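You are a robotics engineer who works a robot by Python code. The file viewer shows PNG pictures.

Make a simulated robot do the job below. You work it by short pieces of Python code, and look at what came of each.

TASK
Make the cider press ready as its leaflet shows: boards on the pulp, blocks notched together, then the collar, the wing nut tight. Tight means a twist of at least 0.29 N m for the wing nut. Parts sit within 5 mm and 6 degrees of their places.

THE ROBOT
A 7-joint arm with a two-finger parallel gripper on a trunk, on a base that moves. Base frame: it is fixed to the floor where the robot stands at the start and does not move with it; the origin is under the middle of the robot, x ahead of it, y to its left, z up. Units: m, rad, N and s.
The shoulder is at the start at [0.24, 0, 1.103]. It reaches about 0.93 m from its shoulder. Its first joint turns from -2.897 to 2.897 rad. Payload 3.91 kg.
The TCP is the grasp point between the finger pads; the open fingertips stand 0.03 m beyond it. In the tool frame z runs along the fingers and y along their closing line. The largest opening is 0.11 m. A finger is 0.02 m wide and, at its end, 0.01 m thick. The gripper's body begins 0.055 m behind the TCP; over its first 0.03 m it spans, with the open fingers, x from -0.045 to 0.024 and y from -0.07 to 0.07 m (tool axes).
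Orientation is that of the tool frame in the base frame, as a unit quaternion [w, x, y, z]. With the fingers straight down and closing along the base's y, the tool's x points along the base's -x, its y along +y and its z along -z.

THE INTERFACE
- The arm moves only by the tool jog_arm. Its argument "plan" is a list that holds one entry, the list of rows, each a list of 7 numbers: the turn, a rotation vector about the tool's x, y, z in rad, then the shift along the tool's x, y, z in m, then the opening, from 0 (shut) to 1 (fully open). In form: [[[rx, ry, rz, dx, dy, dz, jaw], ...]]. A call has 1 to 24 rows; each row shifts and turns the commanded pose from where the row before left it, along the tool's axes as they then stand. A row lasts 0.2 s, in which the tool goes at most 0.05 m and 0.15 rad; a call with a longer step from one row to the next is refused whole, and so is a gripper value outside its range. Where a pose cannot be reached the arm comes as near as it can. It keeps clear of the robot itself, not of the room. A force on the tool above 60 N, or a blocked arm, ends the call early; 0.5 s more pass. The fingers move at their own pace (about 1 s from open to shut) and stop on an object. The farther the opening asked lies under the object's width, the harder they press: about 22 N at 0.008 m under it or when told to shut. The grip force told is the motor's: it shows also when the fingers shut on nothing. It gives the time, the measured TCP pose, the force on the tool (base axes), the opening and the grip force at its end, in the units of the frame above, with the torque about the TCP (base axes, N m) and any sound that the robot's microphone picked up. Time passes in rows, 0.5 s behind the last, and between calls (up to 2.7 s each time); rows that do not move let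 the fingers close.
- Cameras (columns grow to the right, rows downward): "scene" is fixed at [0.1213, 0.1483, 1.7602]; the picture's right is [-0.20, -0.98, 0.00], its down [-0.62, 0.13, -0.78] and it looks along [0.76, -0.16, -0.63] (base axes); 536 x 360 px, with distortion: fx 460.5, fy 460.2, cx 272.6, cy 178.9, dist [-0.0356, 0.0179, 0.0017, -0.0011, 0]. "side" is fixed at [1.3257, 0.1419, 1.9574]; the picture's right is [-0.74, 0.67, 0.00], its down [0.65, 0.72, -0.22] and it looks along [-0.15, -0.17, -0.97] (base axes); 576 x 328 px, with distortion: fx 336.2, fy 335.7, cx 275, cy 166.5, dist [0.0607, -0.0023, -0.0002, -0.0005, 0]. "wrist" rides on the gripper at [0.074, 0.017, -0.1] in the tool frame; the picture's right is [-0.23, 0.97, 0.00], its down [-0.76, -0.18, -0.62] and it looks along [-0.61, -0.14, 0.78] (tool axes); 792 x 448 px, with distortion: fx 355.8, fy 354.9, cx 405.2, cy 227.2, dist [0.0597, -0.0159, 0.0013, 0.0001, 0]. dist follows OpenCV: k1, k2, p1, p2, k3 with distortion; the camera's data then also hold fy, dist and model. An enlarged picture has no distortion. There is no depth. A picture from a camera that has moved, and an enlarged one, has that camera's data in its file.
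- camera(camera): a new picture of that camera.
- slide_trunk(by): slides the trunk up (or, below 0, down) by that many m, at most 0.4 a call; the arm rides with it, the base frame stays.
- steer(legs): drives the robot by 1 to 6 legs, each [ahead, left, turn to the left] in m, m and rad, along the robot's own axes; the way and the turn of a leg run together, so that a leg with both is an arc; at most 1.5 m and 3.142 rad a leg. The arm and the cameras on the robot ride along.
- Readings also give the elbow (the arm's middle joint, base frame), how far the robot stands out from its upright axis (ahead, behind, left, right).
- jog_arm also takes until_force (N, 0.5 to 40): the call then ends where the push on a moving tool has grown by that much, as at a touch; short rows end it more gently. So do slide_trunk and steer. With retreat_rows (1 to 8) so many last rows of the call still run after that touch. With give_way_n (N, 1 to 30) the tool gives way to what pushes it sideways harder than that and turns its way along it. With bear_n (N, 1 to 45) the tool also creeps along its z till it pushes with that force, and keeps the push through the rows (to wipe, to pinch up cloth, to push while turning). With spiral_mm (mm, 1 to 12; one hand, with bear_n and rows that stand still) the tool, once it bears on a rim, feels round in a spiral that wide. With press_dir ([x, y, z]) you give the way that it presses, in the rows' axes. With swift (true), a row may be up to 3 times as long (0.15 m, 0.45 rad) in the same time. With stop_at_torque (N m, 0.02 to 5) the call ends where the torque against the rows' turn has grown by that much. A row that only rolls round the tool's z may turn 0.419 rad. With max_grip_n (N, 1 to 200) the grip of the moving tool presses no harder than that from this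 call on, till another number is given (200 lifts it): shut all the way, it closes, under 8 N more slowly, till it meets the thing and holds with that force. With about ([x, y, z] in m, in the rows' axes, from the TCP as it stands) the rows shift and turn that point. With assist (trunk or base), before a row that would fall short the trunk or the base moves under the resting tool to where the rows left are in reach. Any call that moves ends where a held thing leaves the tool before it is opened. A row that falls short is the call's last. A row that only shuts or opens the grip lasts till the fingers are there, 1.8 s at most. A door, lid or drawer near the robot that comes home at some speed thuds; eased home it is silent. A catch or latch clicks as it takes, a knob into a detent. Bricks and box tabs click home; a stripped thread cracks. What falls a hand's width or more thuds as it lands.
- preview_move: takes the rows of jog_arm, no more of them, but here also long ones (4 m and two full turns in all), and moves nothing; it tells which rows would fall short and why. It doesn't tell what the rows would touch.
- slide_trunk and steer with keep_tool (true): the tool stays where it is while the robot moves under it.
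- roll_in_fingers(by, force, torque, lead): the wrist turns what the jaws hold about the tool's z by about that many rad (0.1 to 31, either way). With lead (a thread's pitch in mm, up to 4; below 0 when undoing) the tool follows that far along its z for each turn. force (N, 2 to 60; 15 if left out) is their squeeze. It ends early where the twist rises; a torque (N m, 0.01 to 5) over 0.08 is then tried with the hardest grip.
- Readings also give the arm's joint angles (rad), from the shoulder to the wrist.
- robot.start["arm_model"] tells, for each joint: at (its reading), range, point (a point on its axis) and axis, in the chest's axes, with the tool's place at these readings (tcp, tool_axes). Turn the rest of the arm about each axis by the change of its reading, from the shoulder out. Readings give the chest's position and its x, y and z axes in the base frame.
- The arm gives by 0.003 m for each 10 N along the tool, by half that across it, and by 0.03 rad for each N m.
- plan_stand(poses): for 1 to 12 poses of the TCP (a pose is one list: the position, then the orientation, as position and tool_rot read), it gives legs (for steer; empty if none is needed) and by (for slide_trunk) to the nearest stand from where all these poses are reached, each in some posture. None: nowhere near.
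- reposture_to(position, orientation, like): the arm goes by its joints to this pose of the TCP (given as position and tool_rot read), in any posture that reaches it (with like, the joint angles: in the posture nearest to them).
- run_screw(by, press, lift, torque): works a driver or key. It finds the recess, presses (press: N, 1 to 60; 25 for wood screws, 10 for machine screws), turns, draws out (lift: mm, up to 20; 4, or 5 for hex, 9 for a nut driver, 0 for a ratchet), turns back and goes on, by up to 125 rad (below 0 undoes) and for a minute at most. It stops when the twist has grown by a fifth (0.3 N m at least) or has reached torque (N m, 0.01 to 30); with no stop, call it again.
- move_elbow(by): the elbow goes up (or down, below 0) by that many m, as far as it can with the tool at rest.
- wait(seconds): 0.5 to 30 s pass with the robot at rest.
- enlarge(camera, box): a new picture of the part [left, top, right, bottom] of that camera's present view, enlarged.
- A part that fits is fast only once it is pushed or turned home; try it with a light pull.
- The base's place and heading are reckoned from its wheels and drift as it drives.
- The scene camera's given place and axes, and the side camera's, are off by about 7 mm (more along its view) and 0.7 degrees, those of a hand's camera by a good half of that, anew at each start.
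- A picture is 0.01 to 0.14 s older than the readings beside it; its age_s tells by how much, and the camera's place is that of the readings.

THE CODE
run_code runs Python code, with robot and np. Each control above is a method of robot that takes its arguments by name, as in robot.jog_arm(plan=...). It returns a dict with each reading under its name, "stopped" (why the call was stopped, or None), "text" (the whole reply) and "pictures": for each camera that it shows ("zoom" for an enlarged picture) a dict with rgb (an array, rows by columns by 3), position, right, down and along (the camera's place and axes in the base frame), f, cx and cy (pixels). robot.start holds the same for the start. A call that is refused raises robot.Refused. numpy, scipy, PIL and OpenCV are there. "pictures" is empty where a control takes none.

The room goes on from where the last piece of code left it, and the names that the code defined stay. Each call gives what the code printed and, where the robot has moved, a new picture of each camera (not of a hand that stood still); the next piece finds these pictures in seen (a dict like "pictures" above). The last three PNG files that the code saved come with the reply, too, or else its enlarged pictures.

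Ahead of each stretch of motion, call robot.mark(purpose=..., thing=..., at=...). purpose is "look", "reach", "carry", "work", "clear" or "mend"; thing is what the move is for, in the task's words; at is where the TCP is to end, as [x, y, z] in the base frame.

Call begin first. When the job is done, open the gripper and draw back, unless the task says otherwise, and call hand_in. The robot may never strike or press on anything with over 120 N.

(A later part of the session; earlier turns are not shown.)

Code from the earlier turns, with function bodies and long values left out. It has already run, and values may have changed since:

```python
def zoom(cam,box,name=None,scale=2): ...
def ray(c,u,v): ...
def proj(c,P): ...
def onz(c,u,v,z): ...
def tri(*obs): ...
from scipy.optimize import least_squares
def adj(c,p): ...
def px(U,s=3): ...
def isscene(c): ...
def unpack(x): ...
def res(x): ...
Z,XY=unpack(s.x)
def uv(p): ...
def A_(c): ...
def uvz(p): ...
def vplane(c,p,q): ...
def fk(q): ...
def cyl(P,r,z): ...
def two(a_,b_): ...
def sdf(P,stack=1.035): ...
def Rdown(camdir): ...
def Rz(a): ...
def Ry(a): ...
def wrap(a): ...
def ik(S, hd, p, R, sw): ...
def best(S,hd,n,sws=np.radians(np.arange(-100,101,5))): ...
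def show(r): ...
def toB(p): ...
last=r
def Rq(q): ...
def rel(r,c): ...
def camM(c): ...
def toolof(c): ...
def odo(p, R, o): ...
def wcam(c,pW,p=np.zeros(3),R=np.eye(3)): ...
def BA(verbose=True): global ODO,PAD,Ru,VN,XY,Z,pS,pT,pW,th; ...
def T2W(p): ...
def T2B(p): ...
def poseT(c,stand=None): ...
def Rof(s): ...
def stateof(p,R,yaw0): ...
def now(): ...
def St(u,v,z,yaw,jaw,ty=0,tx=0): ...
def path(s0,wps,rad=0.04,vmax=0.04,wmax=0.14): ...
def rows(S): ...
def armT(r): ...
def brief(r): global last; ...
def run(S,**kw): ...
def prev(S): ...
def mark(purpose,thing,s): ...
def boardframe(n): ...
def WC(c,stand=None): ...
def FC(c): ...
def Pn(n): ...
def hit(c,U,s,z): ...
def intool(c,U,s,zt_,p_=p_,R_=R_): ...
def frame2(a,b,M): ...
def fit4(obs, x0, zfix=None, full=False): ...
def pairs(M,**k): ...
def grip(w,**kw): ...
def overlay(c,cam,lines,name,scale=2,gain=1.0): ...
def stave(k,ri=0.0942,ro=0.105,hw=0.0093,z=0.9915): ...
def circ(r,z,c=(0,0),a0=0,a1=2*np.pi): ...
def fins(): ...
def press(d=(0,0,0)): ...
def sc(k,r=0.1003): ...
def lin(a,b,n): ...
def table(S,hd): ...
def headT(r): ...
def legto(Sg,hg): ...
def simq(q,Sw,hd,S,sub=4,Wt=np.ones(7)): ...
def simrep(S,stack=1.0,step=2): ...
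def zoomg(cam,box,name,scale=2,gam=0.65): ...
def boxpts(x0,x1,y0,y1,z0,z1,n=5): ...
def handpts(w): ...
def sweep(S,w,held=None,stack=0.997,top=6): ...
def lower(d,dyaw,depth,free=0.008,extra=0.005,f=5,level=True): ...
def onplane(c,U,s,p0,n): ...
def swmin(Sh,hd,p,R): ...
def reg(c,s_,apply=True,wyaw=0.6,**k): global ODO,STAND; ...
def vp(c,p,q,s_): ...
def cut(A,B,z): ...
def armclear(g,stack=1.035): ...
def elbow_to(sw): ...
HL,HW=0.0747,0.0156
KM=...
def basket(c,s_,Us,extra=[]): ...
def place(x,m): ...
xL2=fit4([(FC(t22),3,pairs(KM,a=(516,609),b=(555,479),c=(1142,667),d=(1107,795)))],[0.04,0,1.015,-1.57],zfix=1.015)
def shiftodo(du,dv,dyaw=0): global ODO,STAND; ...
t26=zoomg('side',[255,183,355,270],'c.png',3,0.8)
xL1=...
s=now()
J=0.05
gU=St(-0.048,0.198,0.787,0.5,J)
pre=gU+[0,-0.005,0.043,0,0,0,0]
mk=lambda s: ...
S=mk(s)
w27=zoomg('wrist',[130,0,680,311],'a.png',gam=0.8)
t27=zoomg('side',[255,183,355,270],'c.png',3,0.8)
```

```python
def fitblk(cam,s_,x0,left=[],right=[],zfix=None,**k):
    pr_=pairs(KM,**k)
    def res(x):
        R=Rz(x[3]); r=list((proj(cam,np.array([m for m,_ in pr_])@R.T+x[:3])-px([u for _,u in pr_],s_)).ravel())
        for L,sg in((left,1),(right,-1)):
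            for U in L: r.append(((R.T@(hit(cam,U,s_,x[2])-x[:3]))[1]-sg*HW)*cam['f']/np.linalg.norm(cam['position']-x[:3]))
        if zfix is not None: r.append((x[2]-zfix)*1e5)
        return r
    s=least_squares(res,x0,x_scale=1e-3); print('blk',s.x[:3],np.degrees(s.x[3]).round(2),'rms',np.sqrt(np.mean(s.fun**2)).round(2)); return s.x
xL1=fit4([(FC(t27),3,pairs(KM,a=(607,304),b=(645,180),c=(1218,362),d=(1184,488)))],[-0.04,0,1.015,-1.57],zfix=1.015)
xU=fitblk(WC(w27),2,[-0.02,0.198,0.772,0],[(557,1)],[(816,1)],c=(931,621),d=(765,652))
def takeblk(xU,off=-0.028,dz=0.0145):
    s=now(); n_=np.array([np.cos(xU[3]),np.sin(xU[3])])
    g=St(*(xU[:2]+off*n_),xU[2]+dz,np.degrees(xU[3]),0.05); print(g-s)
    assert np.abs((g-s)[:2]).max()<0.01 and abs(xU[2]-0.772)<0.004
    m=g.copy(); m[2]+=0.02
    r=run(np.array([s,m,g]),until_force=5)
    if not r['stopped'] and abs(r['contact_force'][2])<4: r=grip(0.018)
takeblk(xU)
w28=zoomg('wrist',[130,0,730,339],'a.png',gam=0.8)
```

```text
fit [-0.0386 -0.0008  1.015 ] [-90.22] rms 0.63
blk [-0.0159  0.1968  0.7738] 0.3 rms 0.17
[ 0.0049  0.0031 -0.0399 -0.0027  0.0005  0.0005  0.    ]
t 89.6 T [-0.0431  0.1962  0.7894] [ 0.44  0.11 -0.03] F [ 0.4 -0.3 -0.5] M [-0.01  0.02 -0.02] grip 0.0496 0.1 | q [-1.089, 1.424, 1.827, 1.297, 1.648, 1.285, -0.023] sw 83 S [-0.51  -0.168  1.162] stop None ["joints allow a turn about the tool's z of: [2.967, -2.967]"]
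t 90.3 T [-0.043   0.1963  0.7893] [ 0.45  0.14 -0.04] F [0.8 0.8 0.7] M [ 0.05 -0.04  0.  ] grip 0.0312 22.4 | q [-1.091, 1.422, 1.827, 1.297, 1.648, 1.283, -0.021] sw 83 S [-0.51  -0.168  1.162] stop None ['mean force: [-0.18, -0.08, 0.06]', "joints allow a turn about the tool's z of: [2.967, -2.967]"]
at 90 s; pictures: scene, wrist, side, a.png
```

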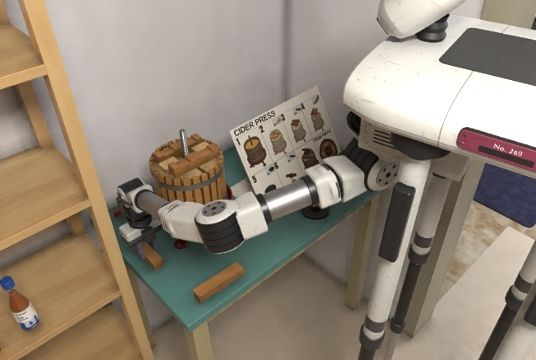

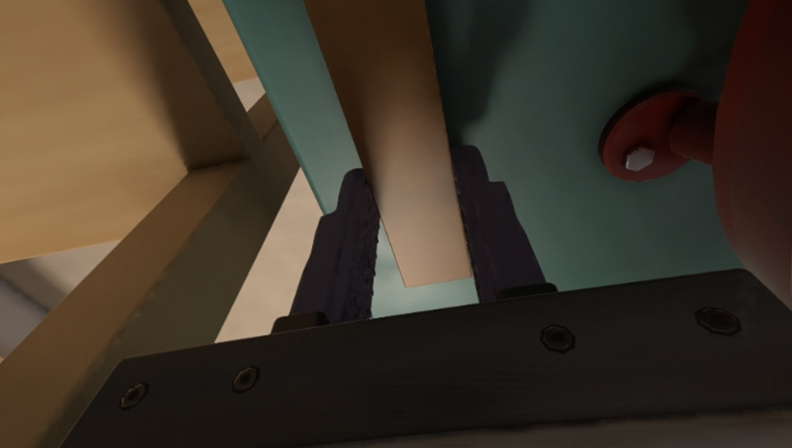

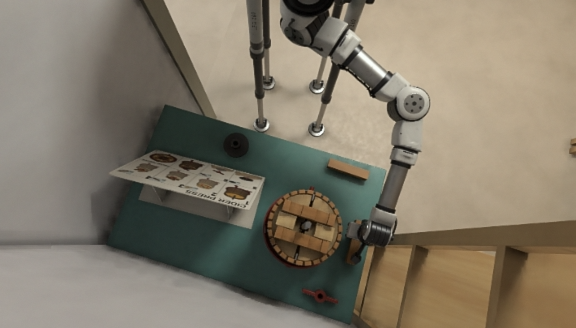

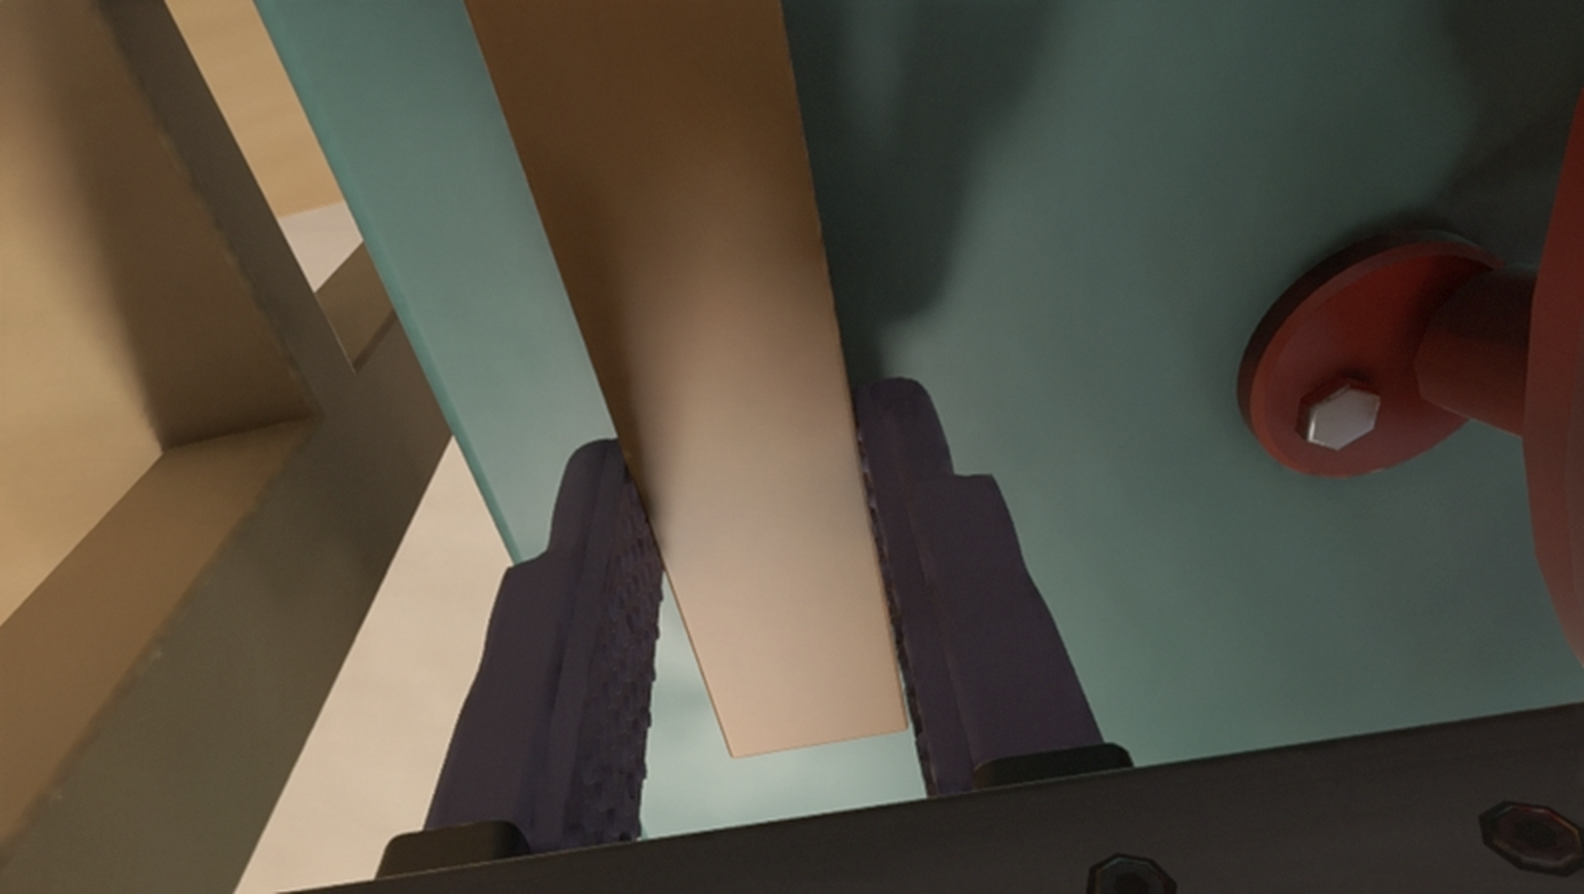

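```python
s=now(); J=0.018
S=path(s,[St(s[0],s[1]-0.003,0.83,0,J),St(-0.045,0.18,1.11,0,J),St(-0.032,0.046,1.11,0,J),St(-0.029,0.040,1.074,0,J)],rad=[0.02,0.05,0.025])
sweep(S,0.032,boxpts(-0.047,0.103,-HW,HW,0.015,0.046),stack=1.015,top=5); pr=prev(S)
mark('carry','block',St(-0.028,0.038,1.051,0,J))
r=run(S)
w29=zoomg('wrist',[130,0,792,374],'a.png',gam=0.8)
t29=zoomg('side',[255,183,355,270],'c.png',3,0.8)
```

```text
('held', 'stack') 13 [-0.029  0.04   1.074]
   ('fing', 'spindle') 13 [-0.029  0.04   1.074]
   ('body', 'shelf') 15 [-0.043  0.196  0.794]
   ('held', 'spindle') 16 [-0.029  0.04   1.074]
   ('wrist', 'shelf') 22 [-0.043  0.196  0.794]
14 rows; every row is in reach
t 93.6 T [-0.0277  0.0383  1.072 ] [-0.06  0.01  0.04] F [ 0.3  0.5 -1. ] M [0.   0.02 0.02] grip 0.0312 21.7 | q [-1.031, 1.834, 1.515, 1.655, 1.304, 1.604, -0.41] sw 81 S [-0.511 -0.17   1.161] stop None ["joints allow a turn about the tool's z of: [3.316, -2.618]"]
at 94 s; pictures: scene, wrist, side, a.png, c.png
```

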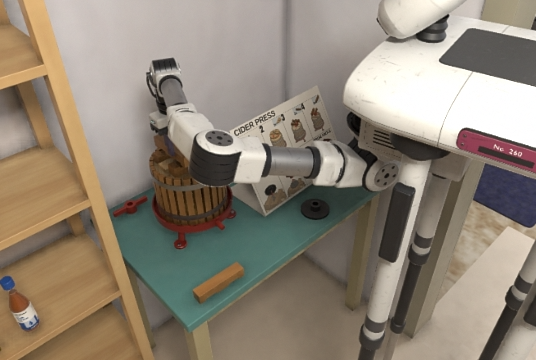

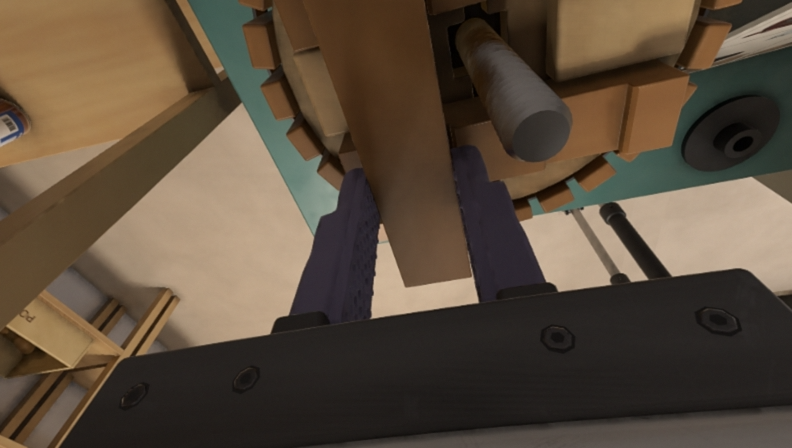

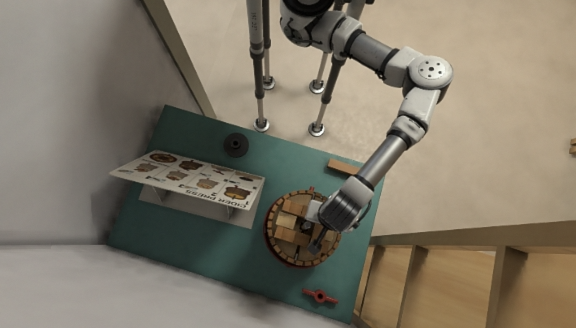

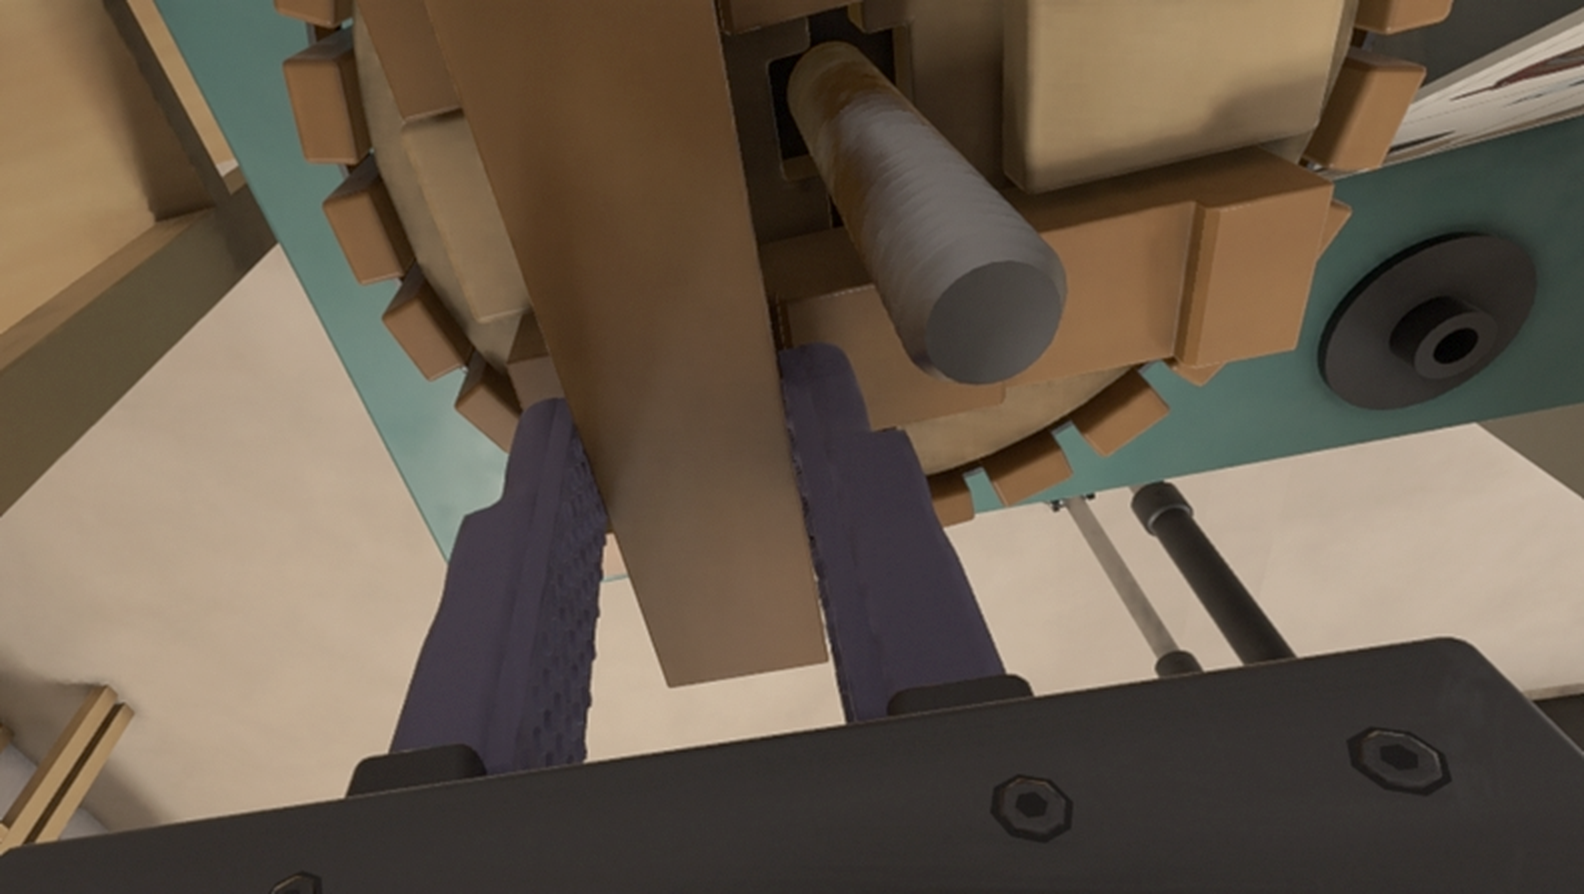

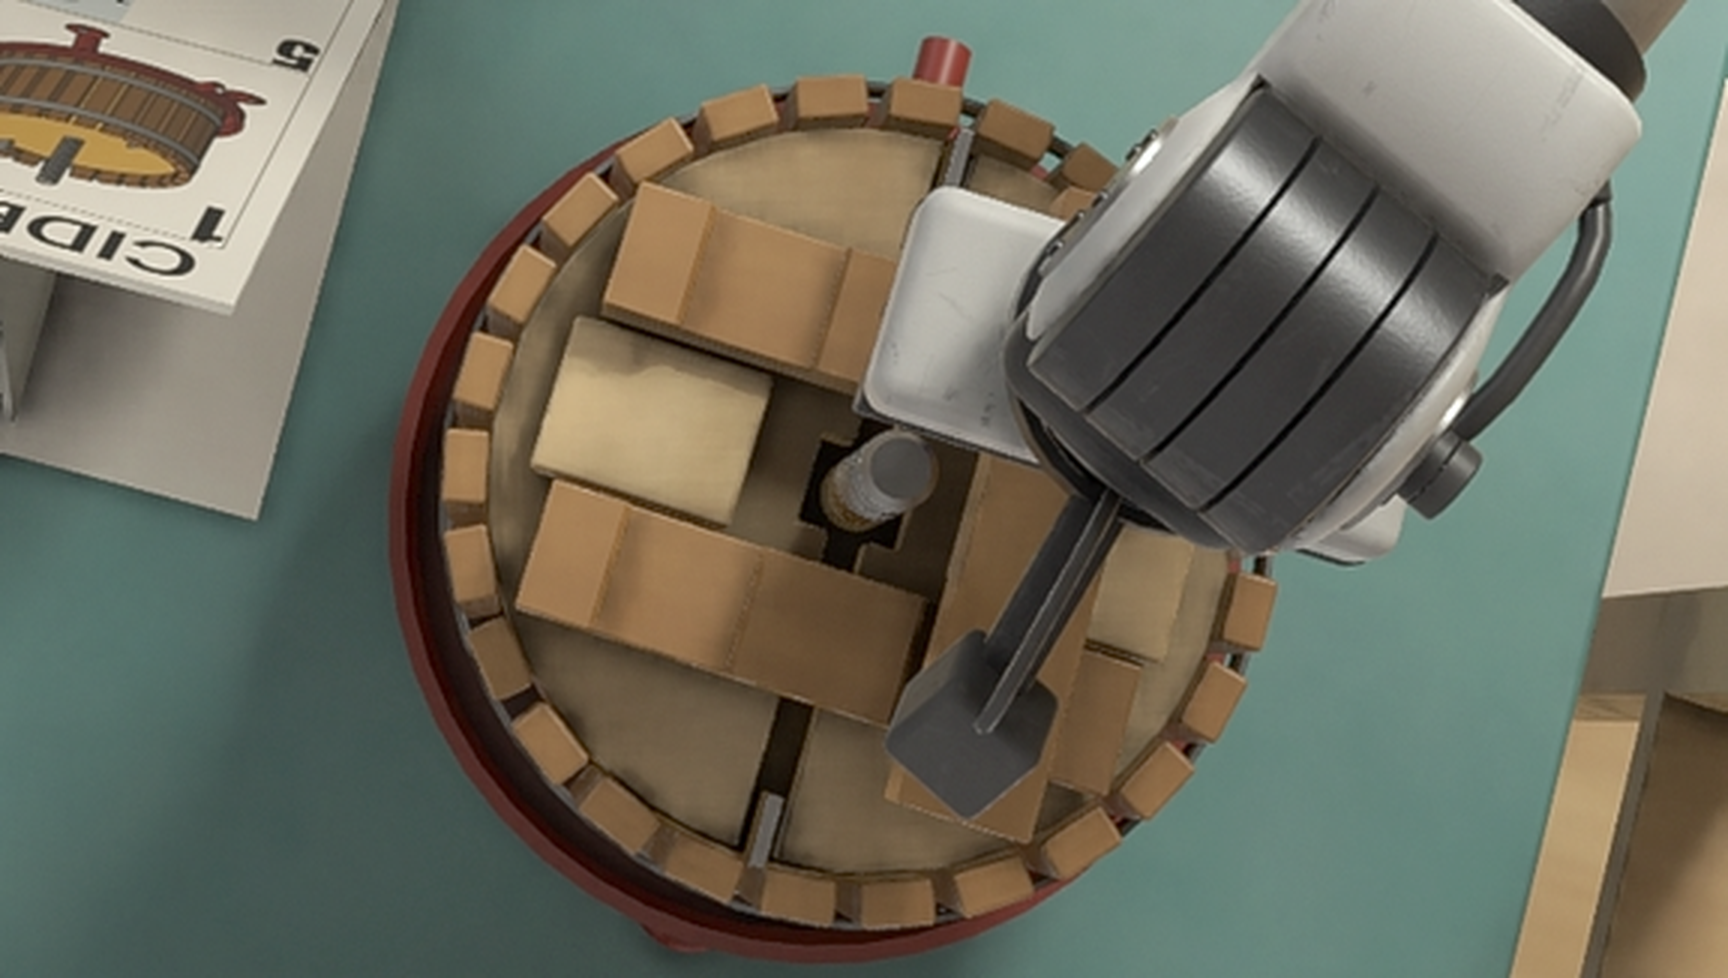

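```python
xU=fitblk(WC(w29),2,[0,0.04,1.056,0],[(424,1)],[(714,1)],c=(828,660),d=(668,687))
x1=fit4([(WC(w29),2,pairs(KM,a=(1334,181),b=(1297,349),l0=(1214,209),r0=(1194,368),d=(507,364),l2=(790,303)))],[-0.04,0,1.015,-1.57]); print('L1 true',xL1)
print('spindle',hit(WC(w29),(994,322),2,Z['sp']))
rel_=Rz(xL1[3]-x1[3])@(xU[:3]-x1[:3])+xL1[:3]; print('by wrist',rel_,np.degrees(xU[3]+xL1[3]-x1[3]))
xUs=fitblk(FC(t29),3,[0,0.04,1.056,0],zfix=rel_[2],a=(1029,841),b=(897,801),c=(1070,186))
nL=[place(x,(-0.038,0,0)) for x in (xL1,xL2)]; nR=[place(x,(0.038,0,0)) for x in (xL1,xL2)]; print(nL,nR)
```

```text
blk [-0.0009  0.038   1.0556] 0.13 rms 0.42
fit [-0.0385 -0.0011  1.0137] [-89.97] rms 1.53
L1 true [-0.0386 -0.0008  1.015  -1.5746]
spindle [ 0.0008 -0.0002  1.0826]
by wrist [-0.0008  0.038   1.0568] -0.12425375660794531
blk [-0.0041  0.0382  1.0568] 0.16 rms 0.3
[array([-0.0384,  0.0372,  1.015 ]), array([0.0382, 0.0382, 1.015 ])] [array([-0.0387, -0.0388,  1.015 ]), array([ 0.0384, -0.0378,  1.015 ])]
at 94 s; pictures: none, as the robot has not moved
```

```python
r=lower([0.0036,-0.0006],0.45,0.021,free=0.005,f=7)
w30=zoomg('wrist',[130,0,792,374],'a.png',gam=0.8)
t30=zoomg('side',[255,183,355,270],'c.png',3,0.8)
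s30=zoomg('scene',[125,124,215,184],'b.png',3,0.8)
```

```text
t 96.2 T [-0.0249  0.0386  1.0536] [ 0.53  0.01 -0.03] F [1.  0.8 0.8] M [ 0.01  0.   -0.01] grip 0.0312 22.2 | q [-1.026, 1.812, 1.541, 1.66, 1.326, 1.578, -0.422] sw 81 S [-0.511 -0.17   1.161] stop stopped in row 10: the force on the tool changed by as much as was asked; the commanded pose now lies on the row's line, as far along as the tool got ["joints allow a turn about the tool's z of: [3.316, -2.618]", "stopped in row 10: the force on the tool changed by as much as was asked; the commanded pose now lies on the row's line, as far along as the tool got"]
at 96 s; pictures: scene, wrist, side, a.png, c.png, b.png
```

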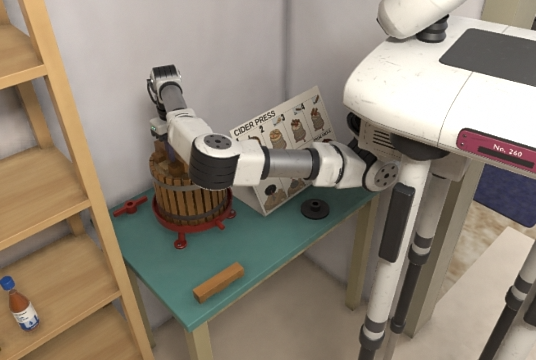

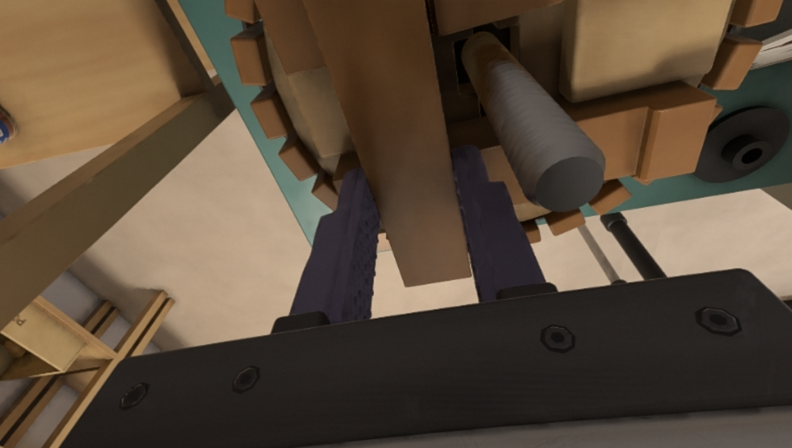

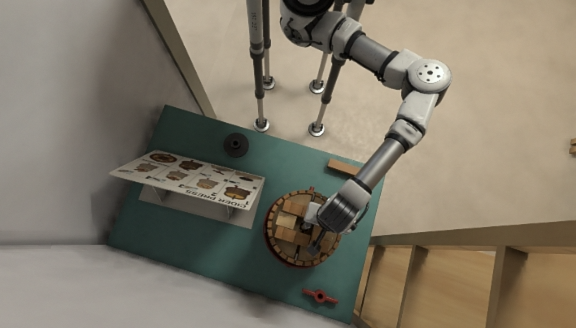

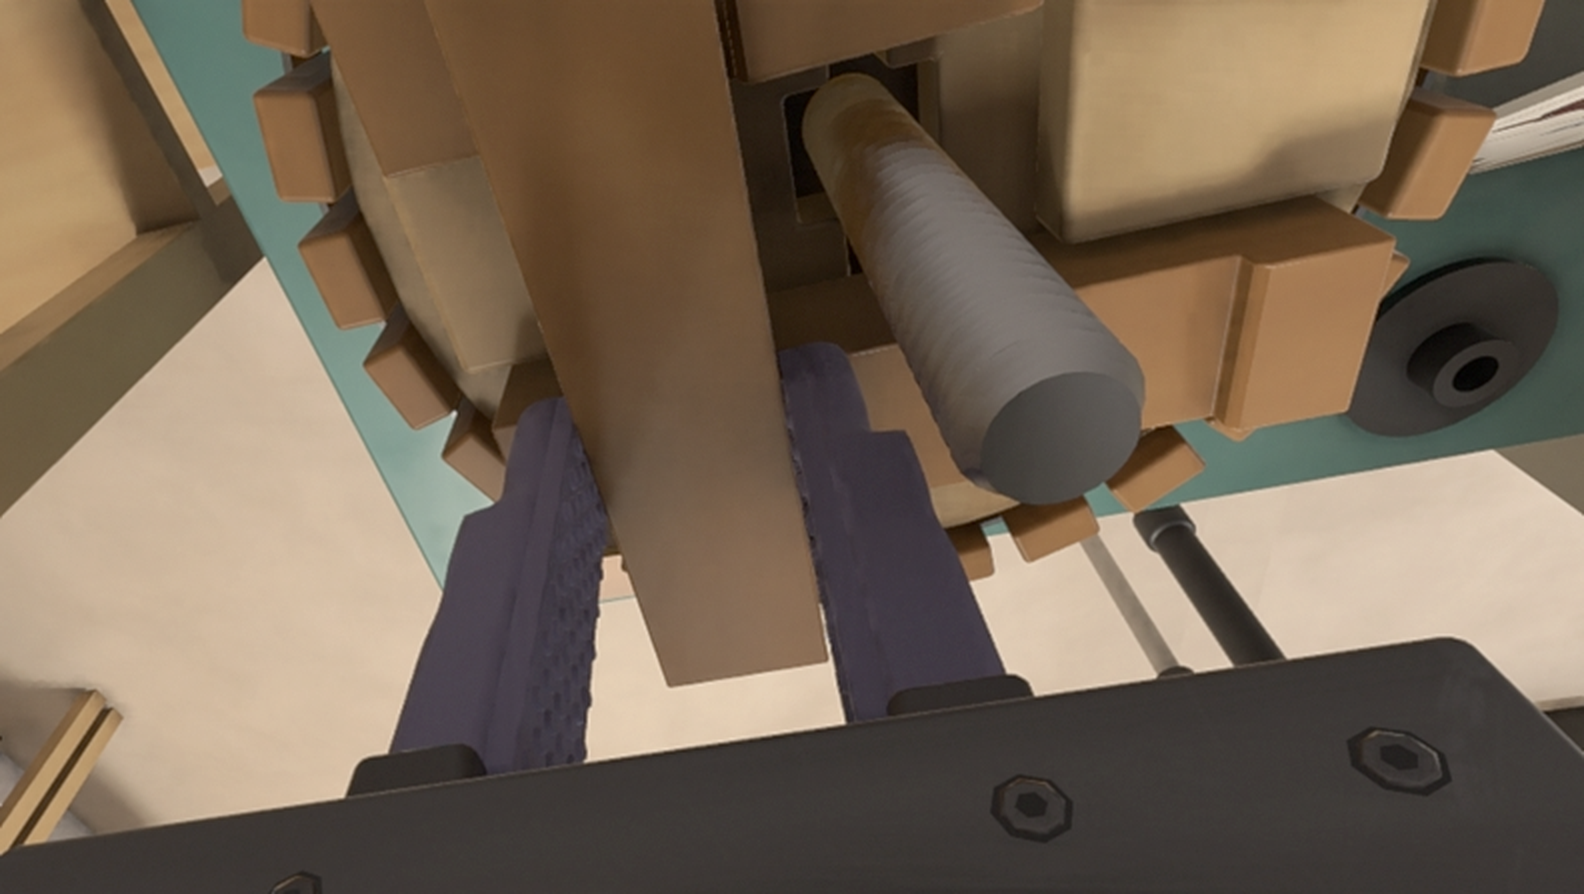

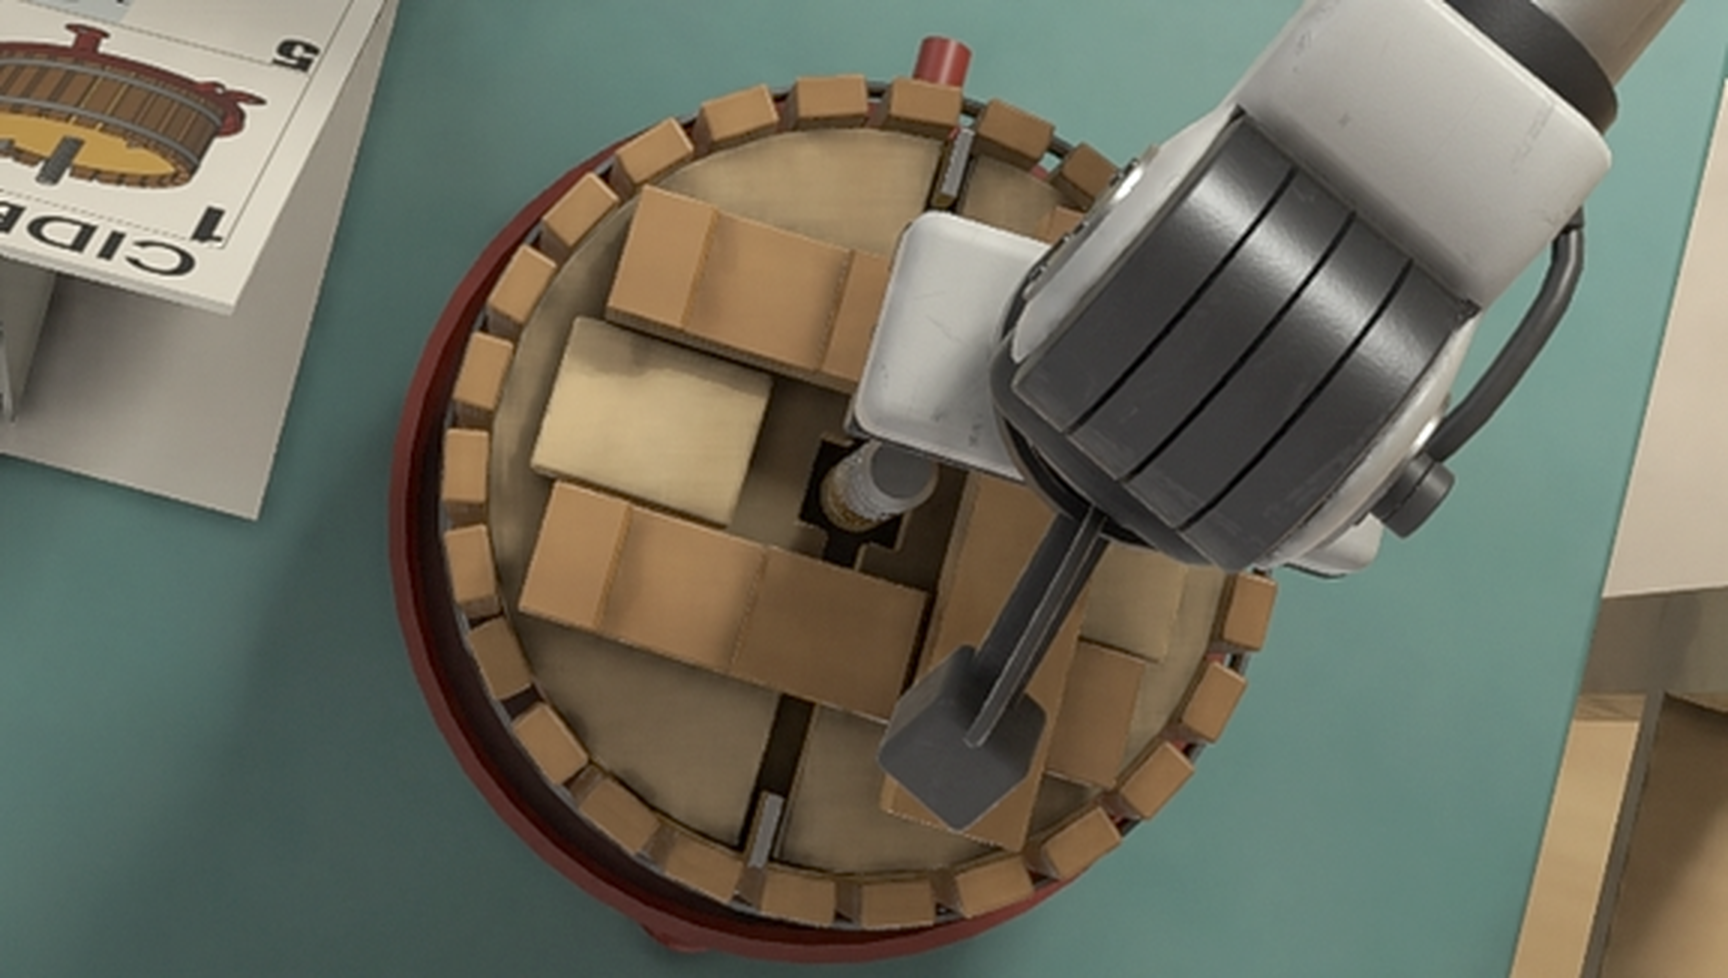

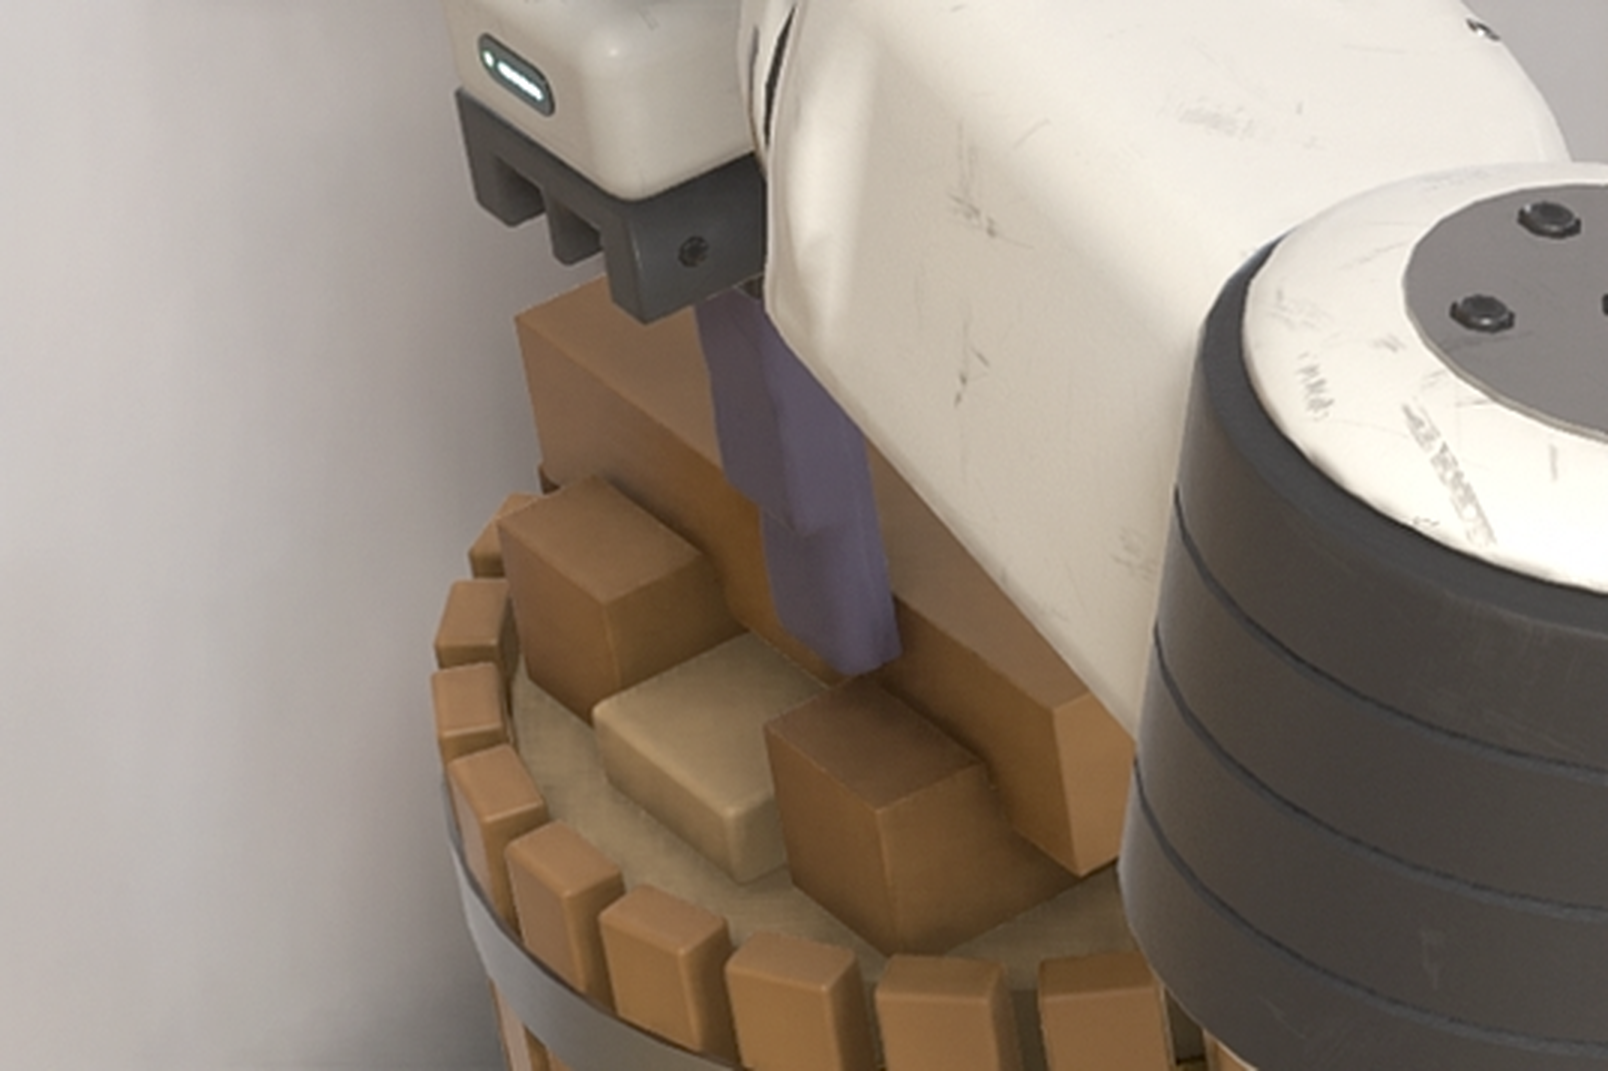

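```python
def tri2(c1,U1,c2,U2,s1=3,s2=3): return tri((FC(c1),*px(U1,s1)),(FC(c2),*px(U2,s2)))
print('U a',tri2(s30,(516,316),t30,(1020,850))); print('L2 d',tri2(s30,(495,521),t30,(1114,786))); print('L2 c',tri2(s30,(605,603),t30,(1147,660)))
xU2=fit4([(FC(s30),3,pairs(KM,a=(516,316),d=(1051,711),db=(1079,877))),(FC(t30),3,pairs(KM,a=(1020,850),b=(891,812),c=(1056,206)))],[0,0.04,1.036,0],full=True)
xL2=fit4([(FC(s30),3,pairs(KM,d=(495,521),c=(605,603))),(FC(t30),3,pairs(KM,d=(1114,786),c=(1147,660),a=(520,610),b=(557,480)))],[0.04,0,1.015,-1.57])
xL1=fit4([(FC(s30),3,pairs(KM,d=(764,724),c=(878,810))),(FC(t30),3,pairs(KM,a=(611,306),b=(646,182)))],[-0.04,0,1.015,-1.57])
```

```text
U a (array([0.0727, 0.0557, 1.0346]), [1.1550434977476177e-05, 1.1550434977510363e-05])
L2 d (array([0.0515, 0.0761, 1.015 ]), [0.0002072715063947042, 0.00020727150639468769])
L2 c (array([0.0203, 0.0756, 1.0149]), [6.304683921672964e-05, 6.304683921672978e-05])
fit [-0.0017  0.0394  1.0344] [0.44 0.17 0.05] rms 0.37
fit [0.0372 0.0011 1.0149] [-89.05] rms 0.43
fit [-0.0393  0.0004  1.0152] [-89.41] rms 0.38
at 96 s; pictures: none, as the robot has not moved
```

```python
J=0.05; gU=St(-0.2627,0.137,0.787,-91.9,J); pre=gU+[0,0,0.043,0,0,0,0]
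mk=lambda s: path(s,[St(s[0]-0.006,s[1]+0.002,1.10,0,0.044),St(-0.24,0.13,1.08,-60,J),St(-0.2627,0.137,0.92,-90,J),pre],rad=[0.02,0.07,0.03])
s=now(); S=mk(s); sweep(S,0.044,stack=0.99,top=3); pr=prev(S); simrep(S,1.035,3)
mark('clear','block',s+[0,0,0.04,0,0,0,0])
r=grip(0.044)
mark('reach','block',gU)
r=run(mk(now()))
w31=zoomg('wrist',[130,0,680,311],'a.png',gam=0.8)
t31=zoomg('side',[255,183,355,270],'c.png',3,0.8)
```

```text
('fing', 'spindle') 8 [-0.026  0.039  1.059]
   ('body', 'spindle') 30 [-0.026  0.039  1.059]
   ('fing', 'basket') 34 [-0.026  0.039  1.059]
17 rows; every row is in reach
[(1.096, 81, 154, 'shelf'), (1.092, 85, 144, 'shelf'), (1.082, 89, 150, 'shelf'), (1.022, 93, 171, 'shelf'), (0.908, 93, 170, 'stack'), (0.83, 93, 146, 'basket')] [-1.7568  1.3799  1.8188  2.1183  1.8641  1.4634  1.4268]
t 97.0 T [-0.0241  0.0374  1.0522] [ 0.43 -0.01 -0.08] F [ 0.9 -0.6  0.6] M [ 0.02 -0.    0.01] grip 0.0443 0.1 | q [-1.025, 1.812, 1.545, 1.658, 1.328, 1.576, -0.424] sw 81 S [-0.511 -0.17   1.16 ] stop None ['mean force: [-0.67, -0.14, 0.74]', "joints allow a turn about the tool's z of: [3.316, -2.618]"]
t 100.9 T [-0.2646  0.1367  0.832 ] [-91.69   0.04  -0.31] F [0.  0.2 1.6] M [0.03 0.01 0.01] grip 0.0505 0.0 | q [-1.759, 1.386, 1.819, 2.124, 1.861, 1.47, 1.421] sw 93 S [-0.511 -0.17   1.161] stop None ["joints allow a turn about the tool's z of: [1.571, -4.712]"]
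at 101 s; pictures: scene, wrist, side, a.png, c.png
```

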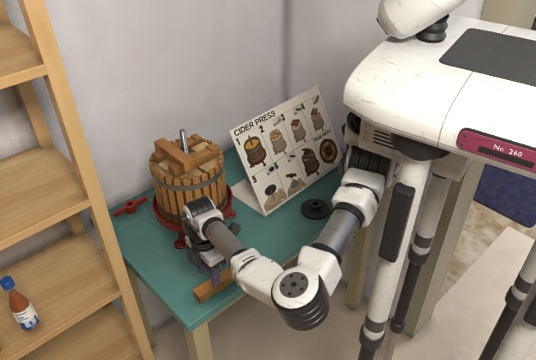

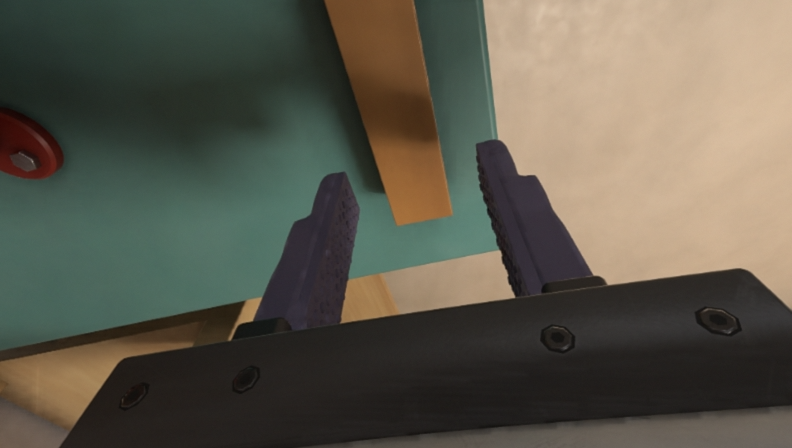

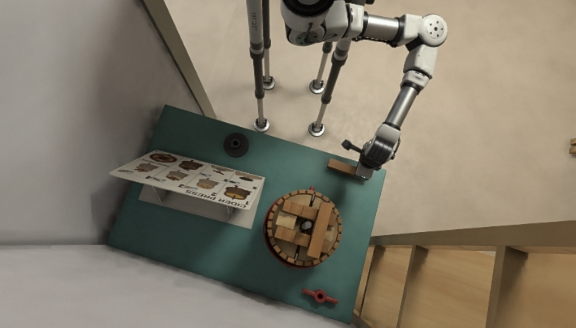

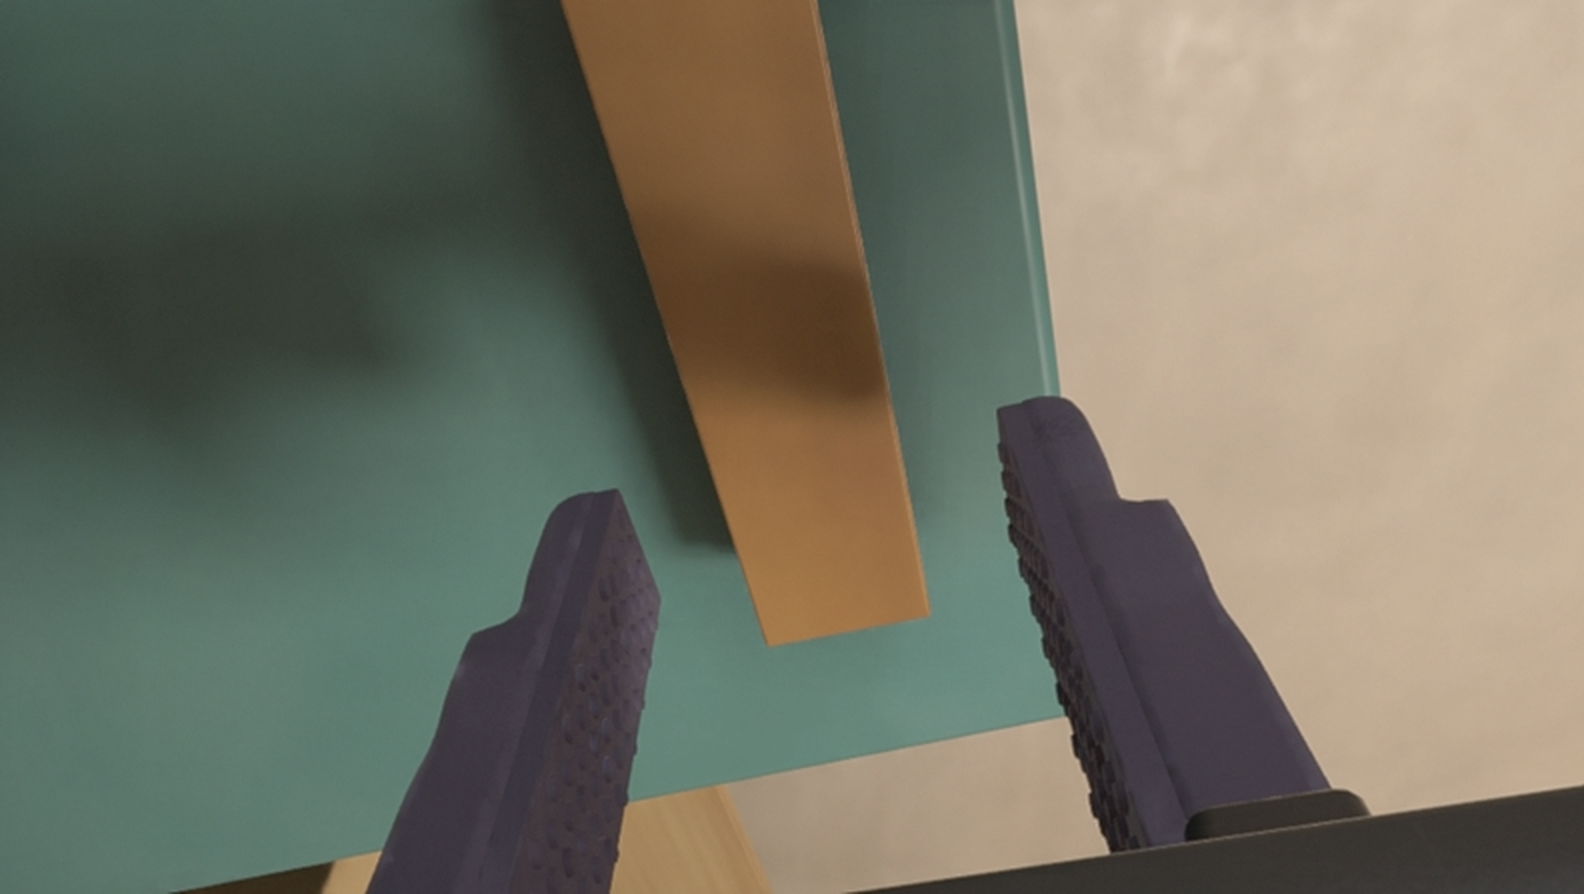

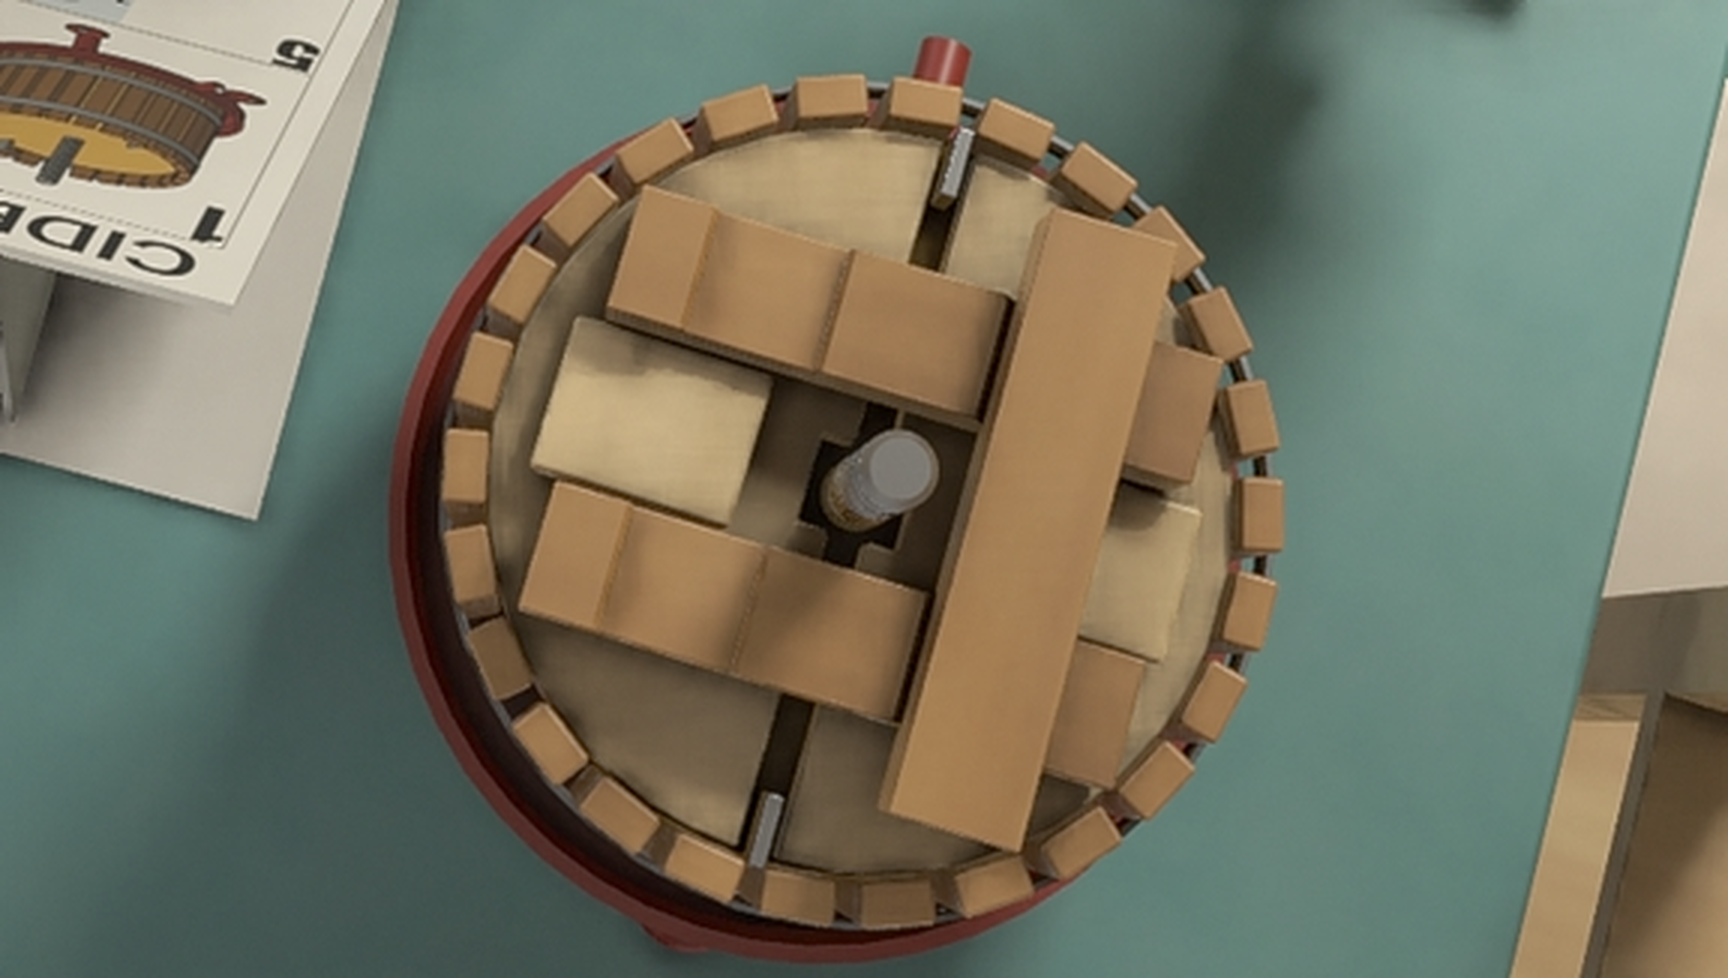

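```python
xU=fitblk(WC(w31),2,[-0.26,0.109,0.772,-1.6],[(562,1)],[(818,1)],c=(930,615),d=(768,646))
xU=fitblk(WC(w31),2,xU,[(562,1)],[(818,1)],zfix=xU[2]-0.0015,c=(930,615),d=(768,646))
takeblk(xU,off=-0.029,dz=0.0155)
w32=zoomg('wrist',[130,0,730,339],'a.png',gam=0.8)
s=now(); J=0.018
S=path(s,[St(s[0],s[1]-0.005,0.86,-90,J),St(-0.225,-0.02,1.11,-25,J),St(-0.13,-0.046,1.115,0,J),St(-0.033,-0.042,1.11,0.5,J),St(-0.030,-0.039,1.074,0.5,J)],rad=[0.03,0.05,0.04,0.025])
sweep(S,0.032,boxpts(-0.047,0.103,-HW,HW,0.015,0.046),stack=1.015,top=5); pr=prev(S)
```

```text
blk [-0.263   0.1045  0.7747] -91.81 rms 0.44
blk [-0.2628  0.1056  0.7732] -91.8 rms 0.53
[ 0.0028 -0.0021 -0.0432 -0.002  -0.0007  0.0054  0.    ]
t 103.1 T [-0.2625  0.135   0.7875] [-91.68  -0.27   0.02] F [ 0.1  0.2 -0.8] M [-0.02  0.   -0.02] grip 0.0505 0.1 | q [-1.744, 1.34, 1.906, 2.079, 1.948, 1.403, 1.415] sw 92 S [-0.511 -0.17   1.161] stop None ["joints allow a turn about the tool's z of: [1.571, -4.887]"]
t 103.8 T [-0.2611  0.1354  0.7894] [-91.71   0.03   0.32] F [0.4 0.9 0.5] M [-0.05 -0.01  0.02] grip 0.0314 22.2 | q [-1.751, 1.332, 1.899, 2.079, 1.944, 1.407, 1.426] sw 93 S [-0.511 -0.17   1.16 ] stop None ['mean force: [0.07, 0.13, 0.24]', "joints allow a turn about the tool's z of: [1.571, -4.887]"]
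   ('held', 'stack') 13 [-0.03  -0.039  1.074]
   ('fing', 'spindle') 14 [-0.03  -0.039  1.074]
   ('held', 'spindle') 15 [-0.03  -0.039  1.074]
   ('fing', 'stack') 29 [-0.03  -0.039  1.074]
   ('held', 'basket') 33 [-0.03  -0.039  1.074]
18 rows; every row is in reach
at 104 s; pictures: scene, wrist, side, a.png
```

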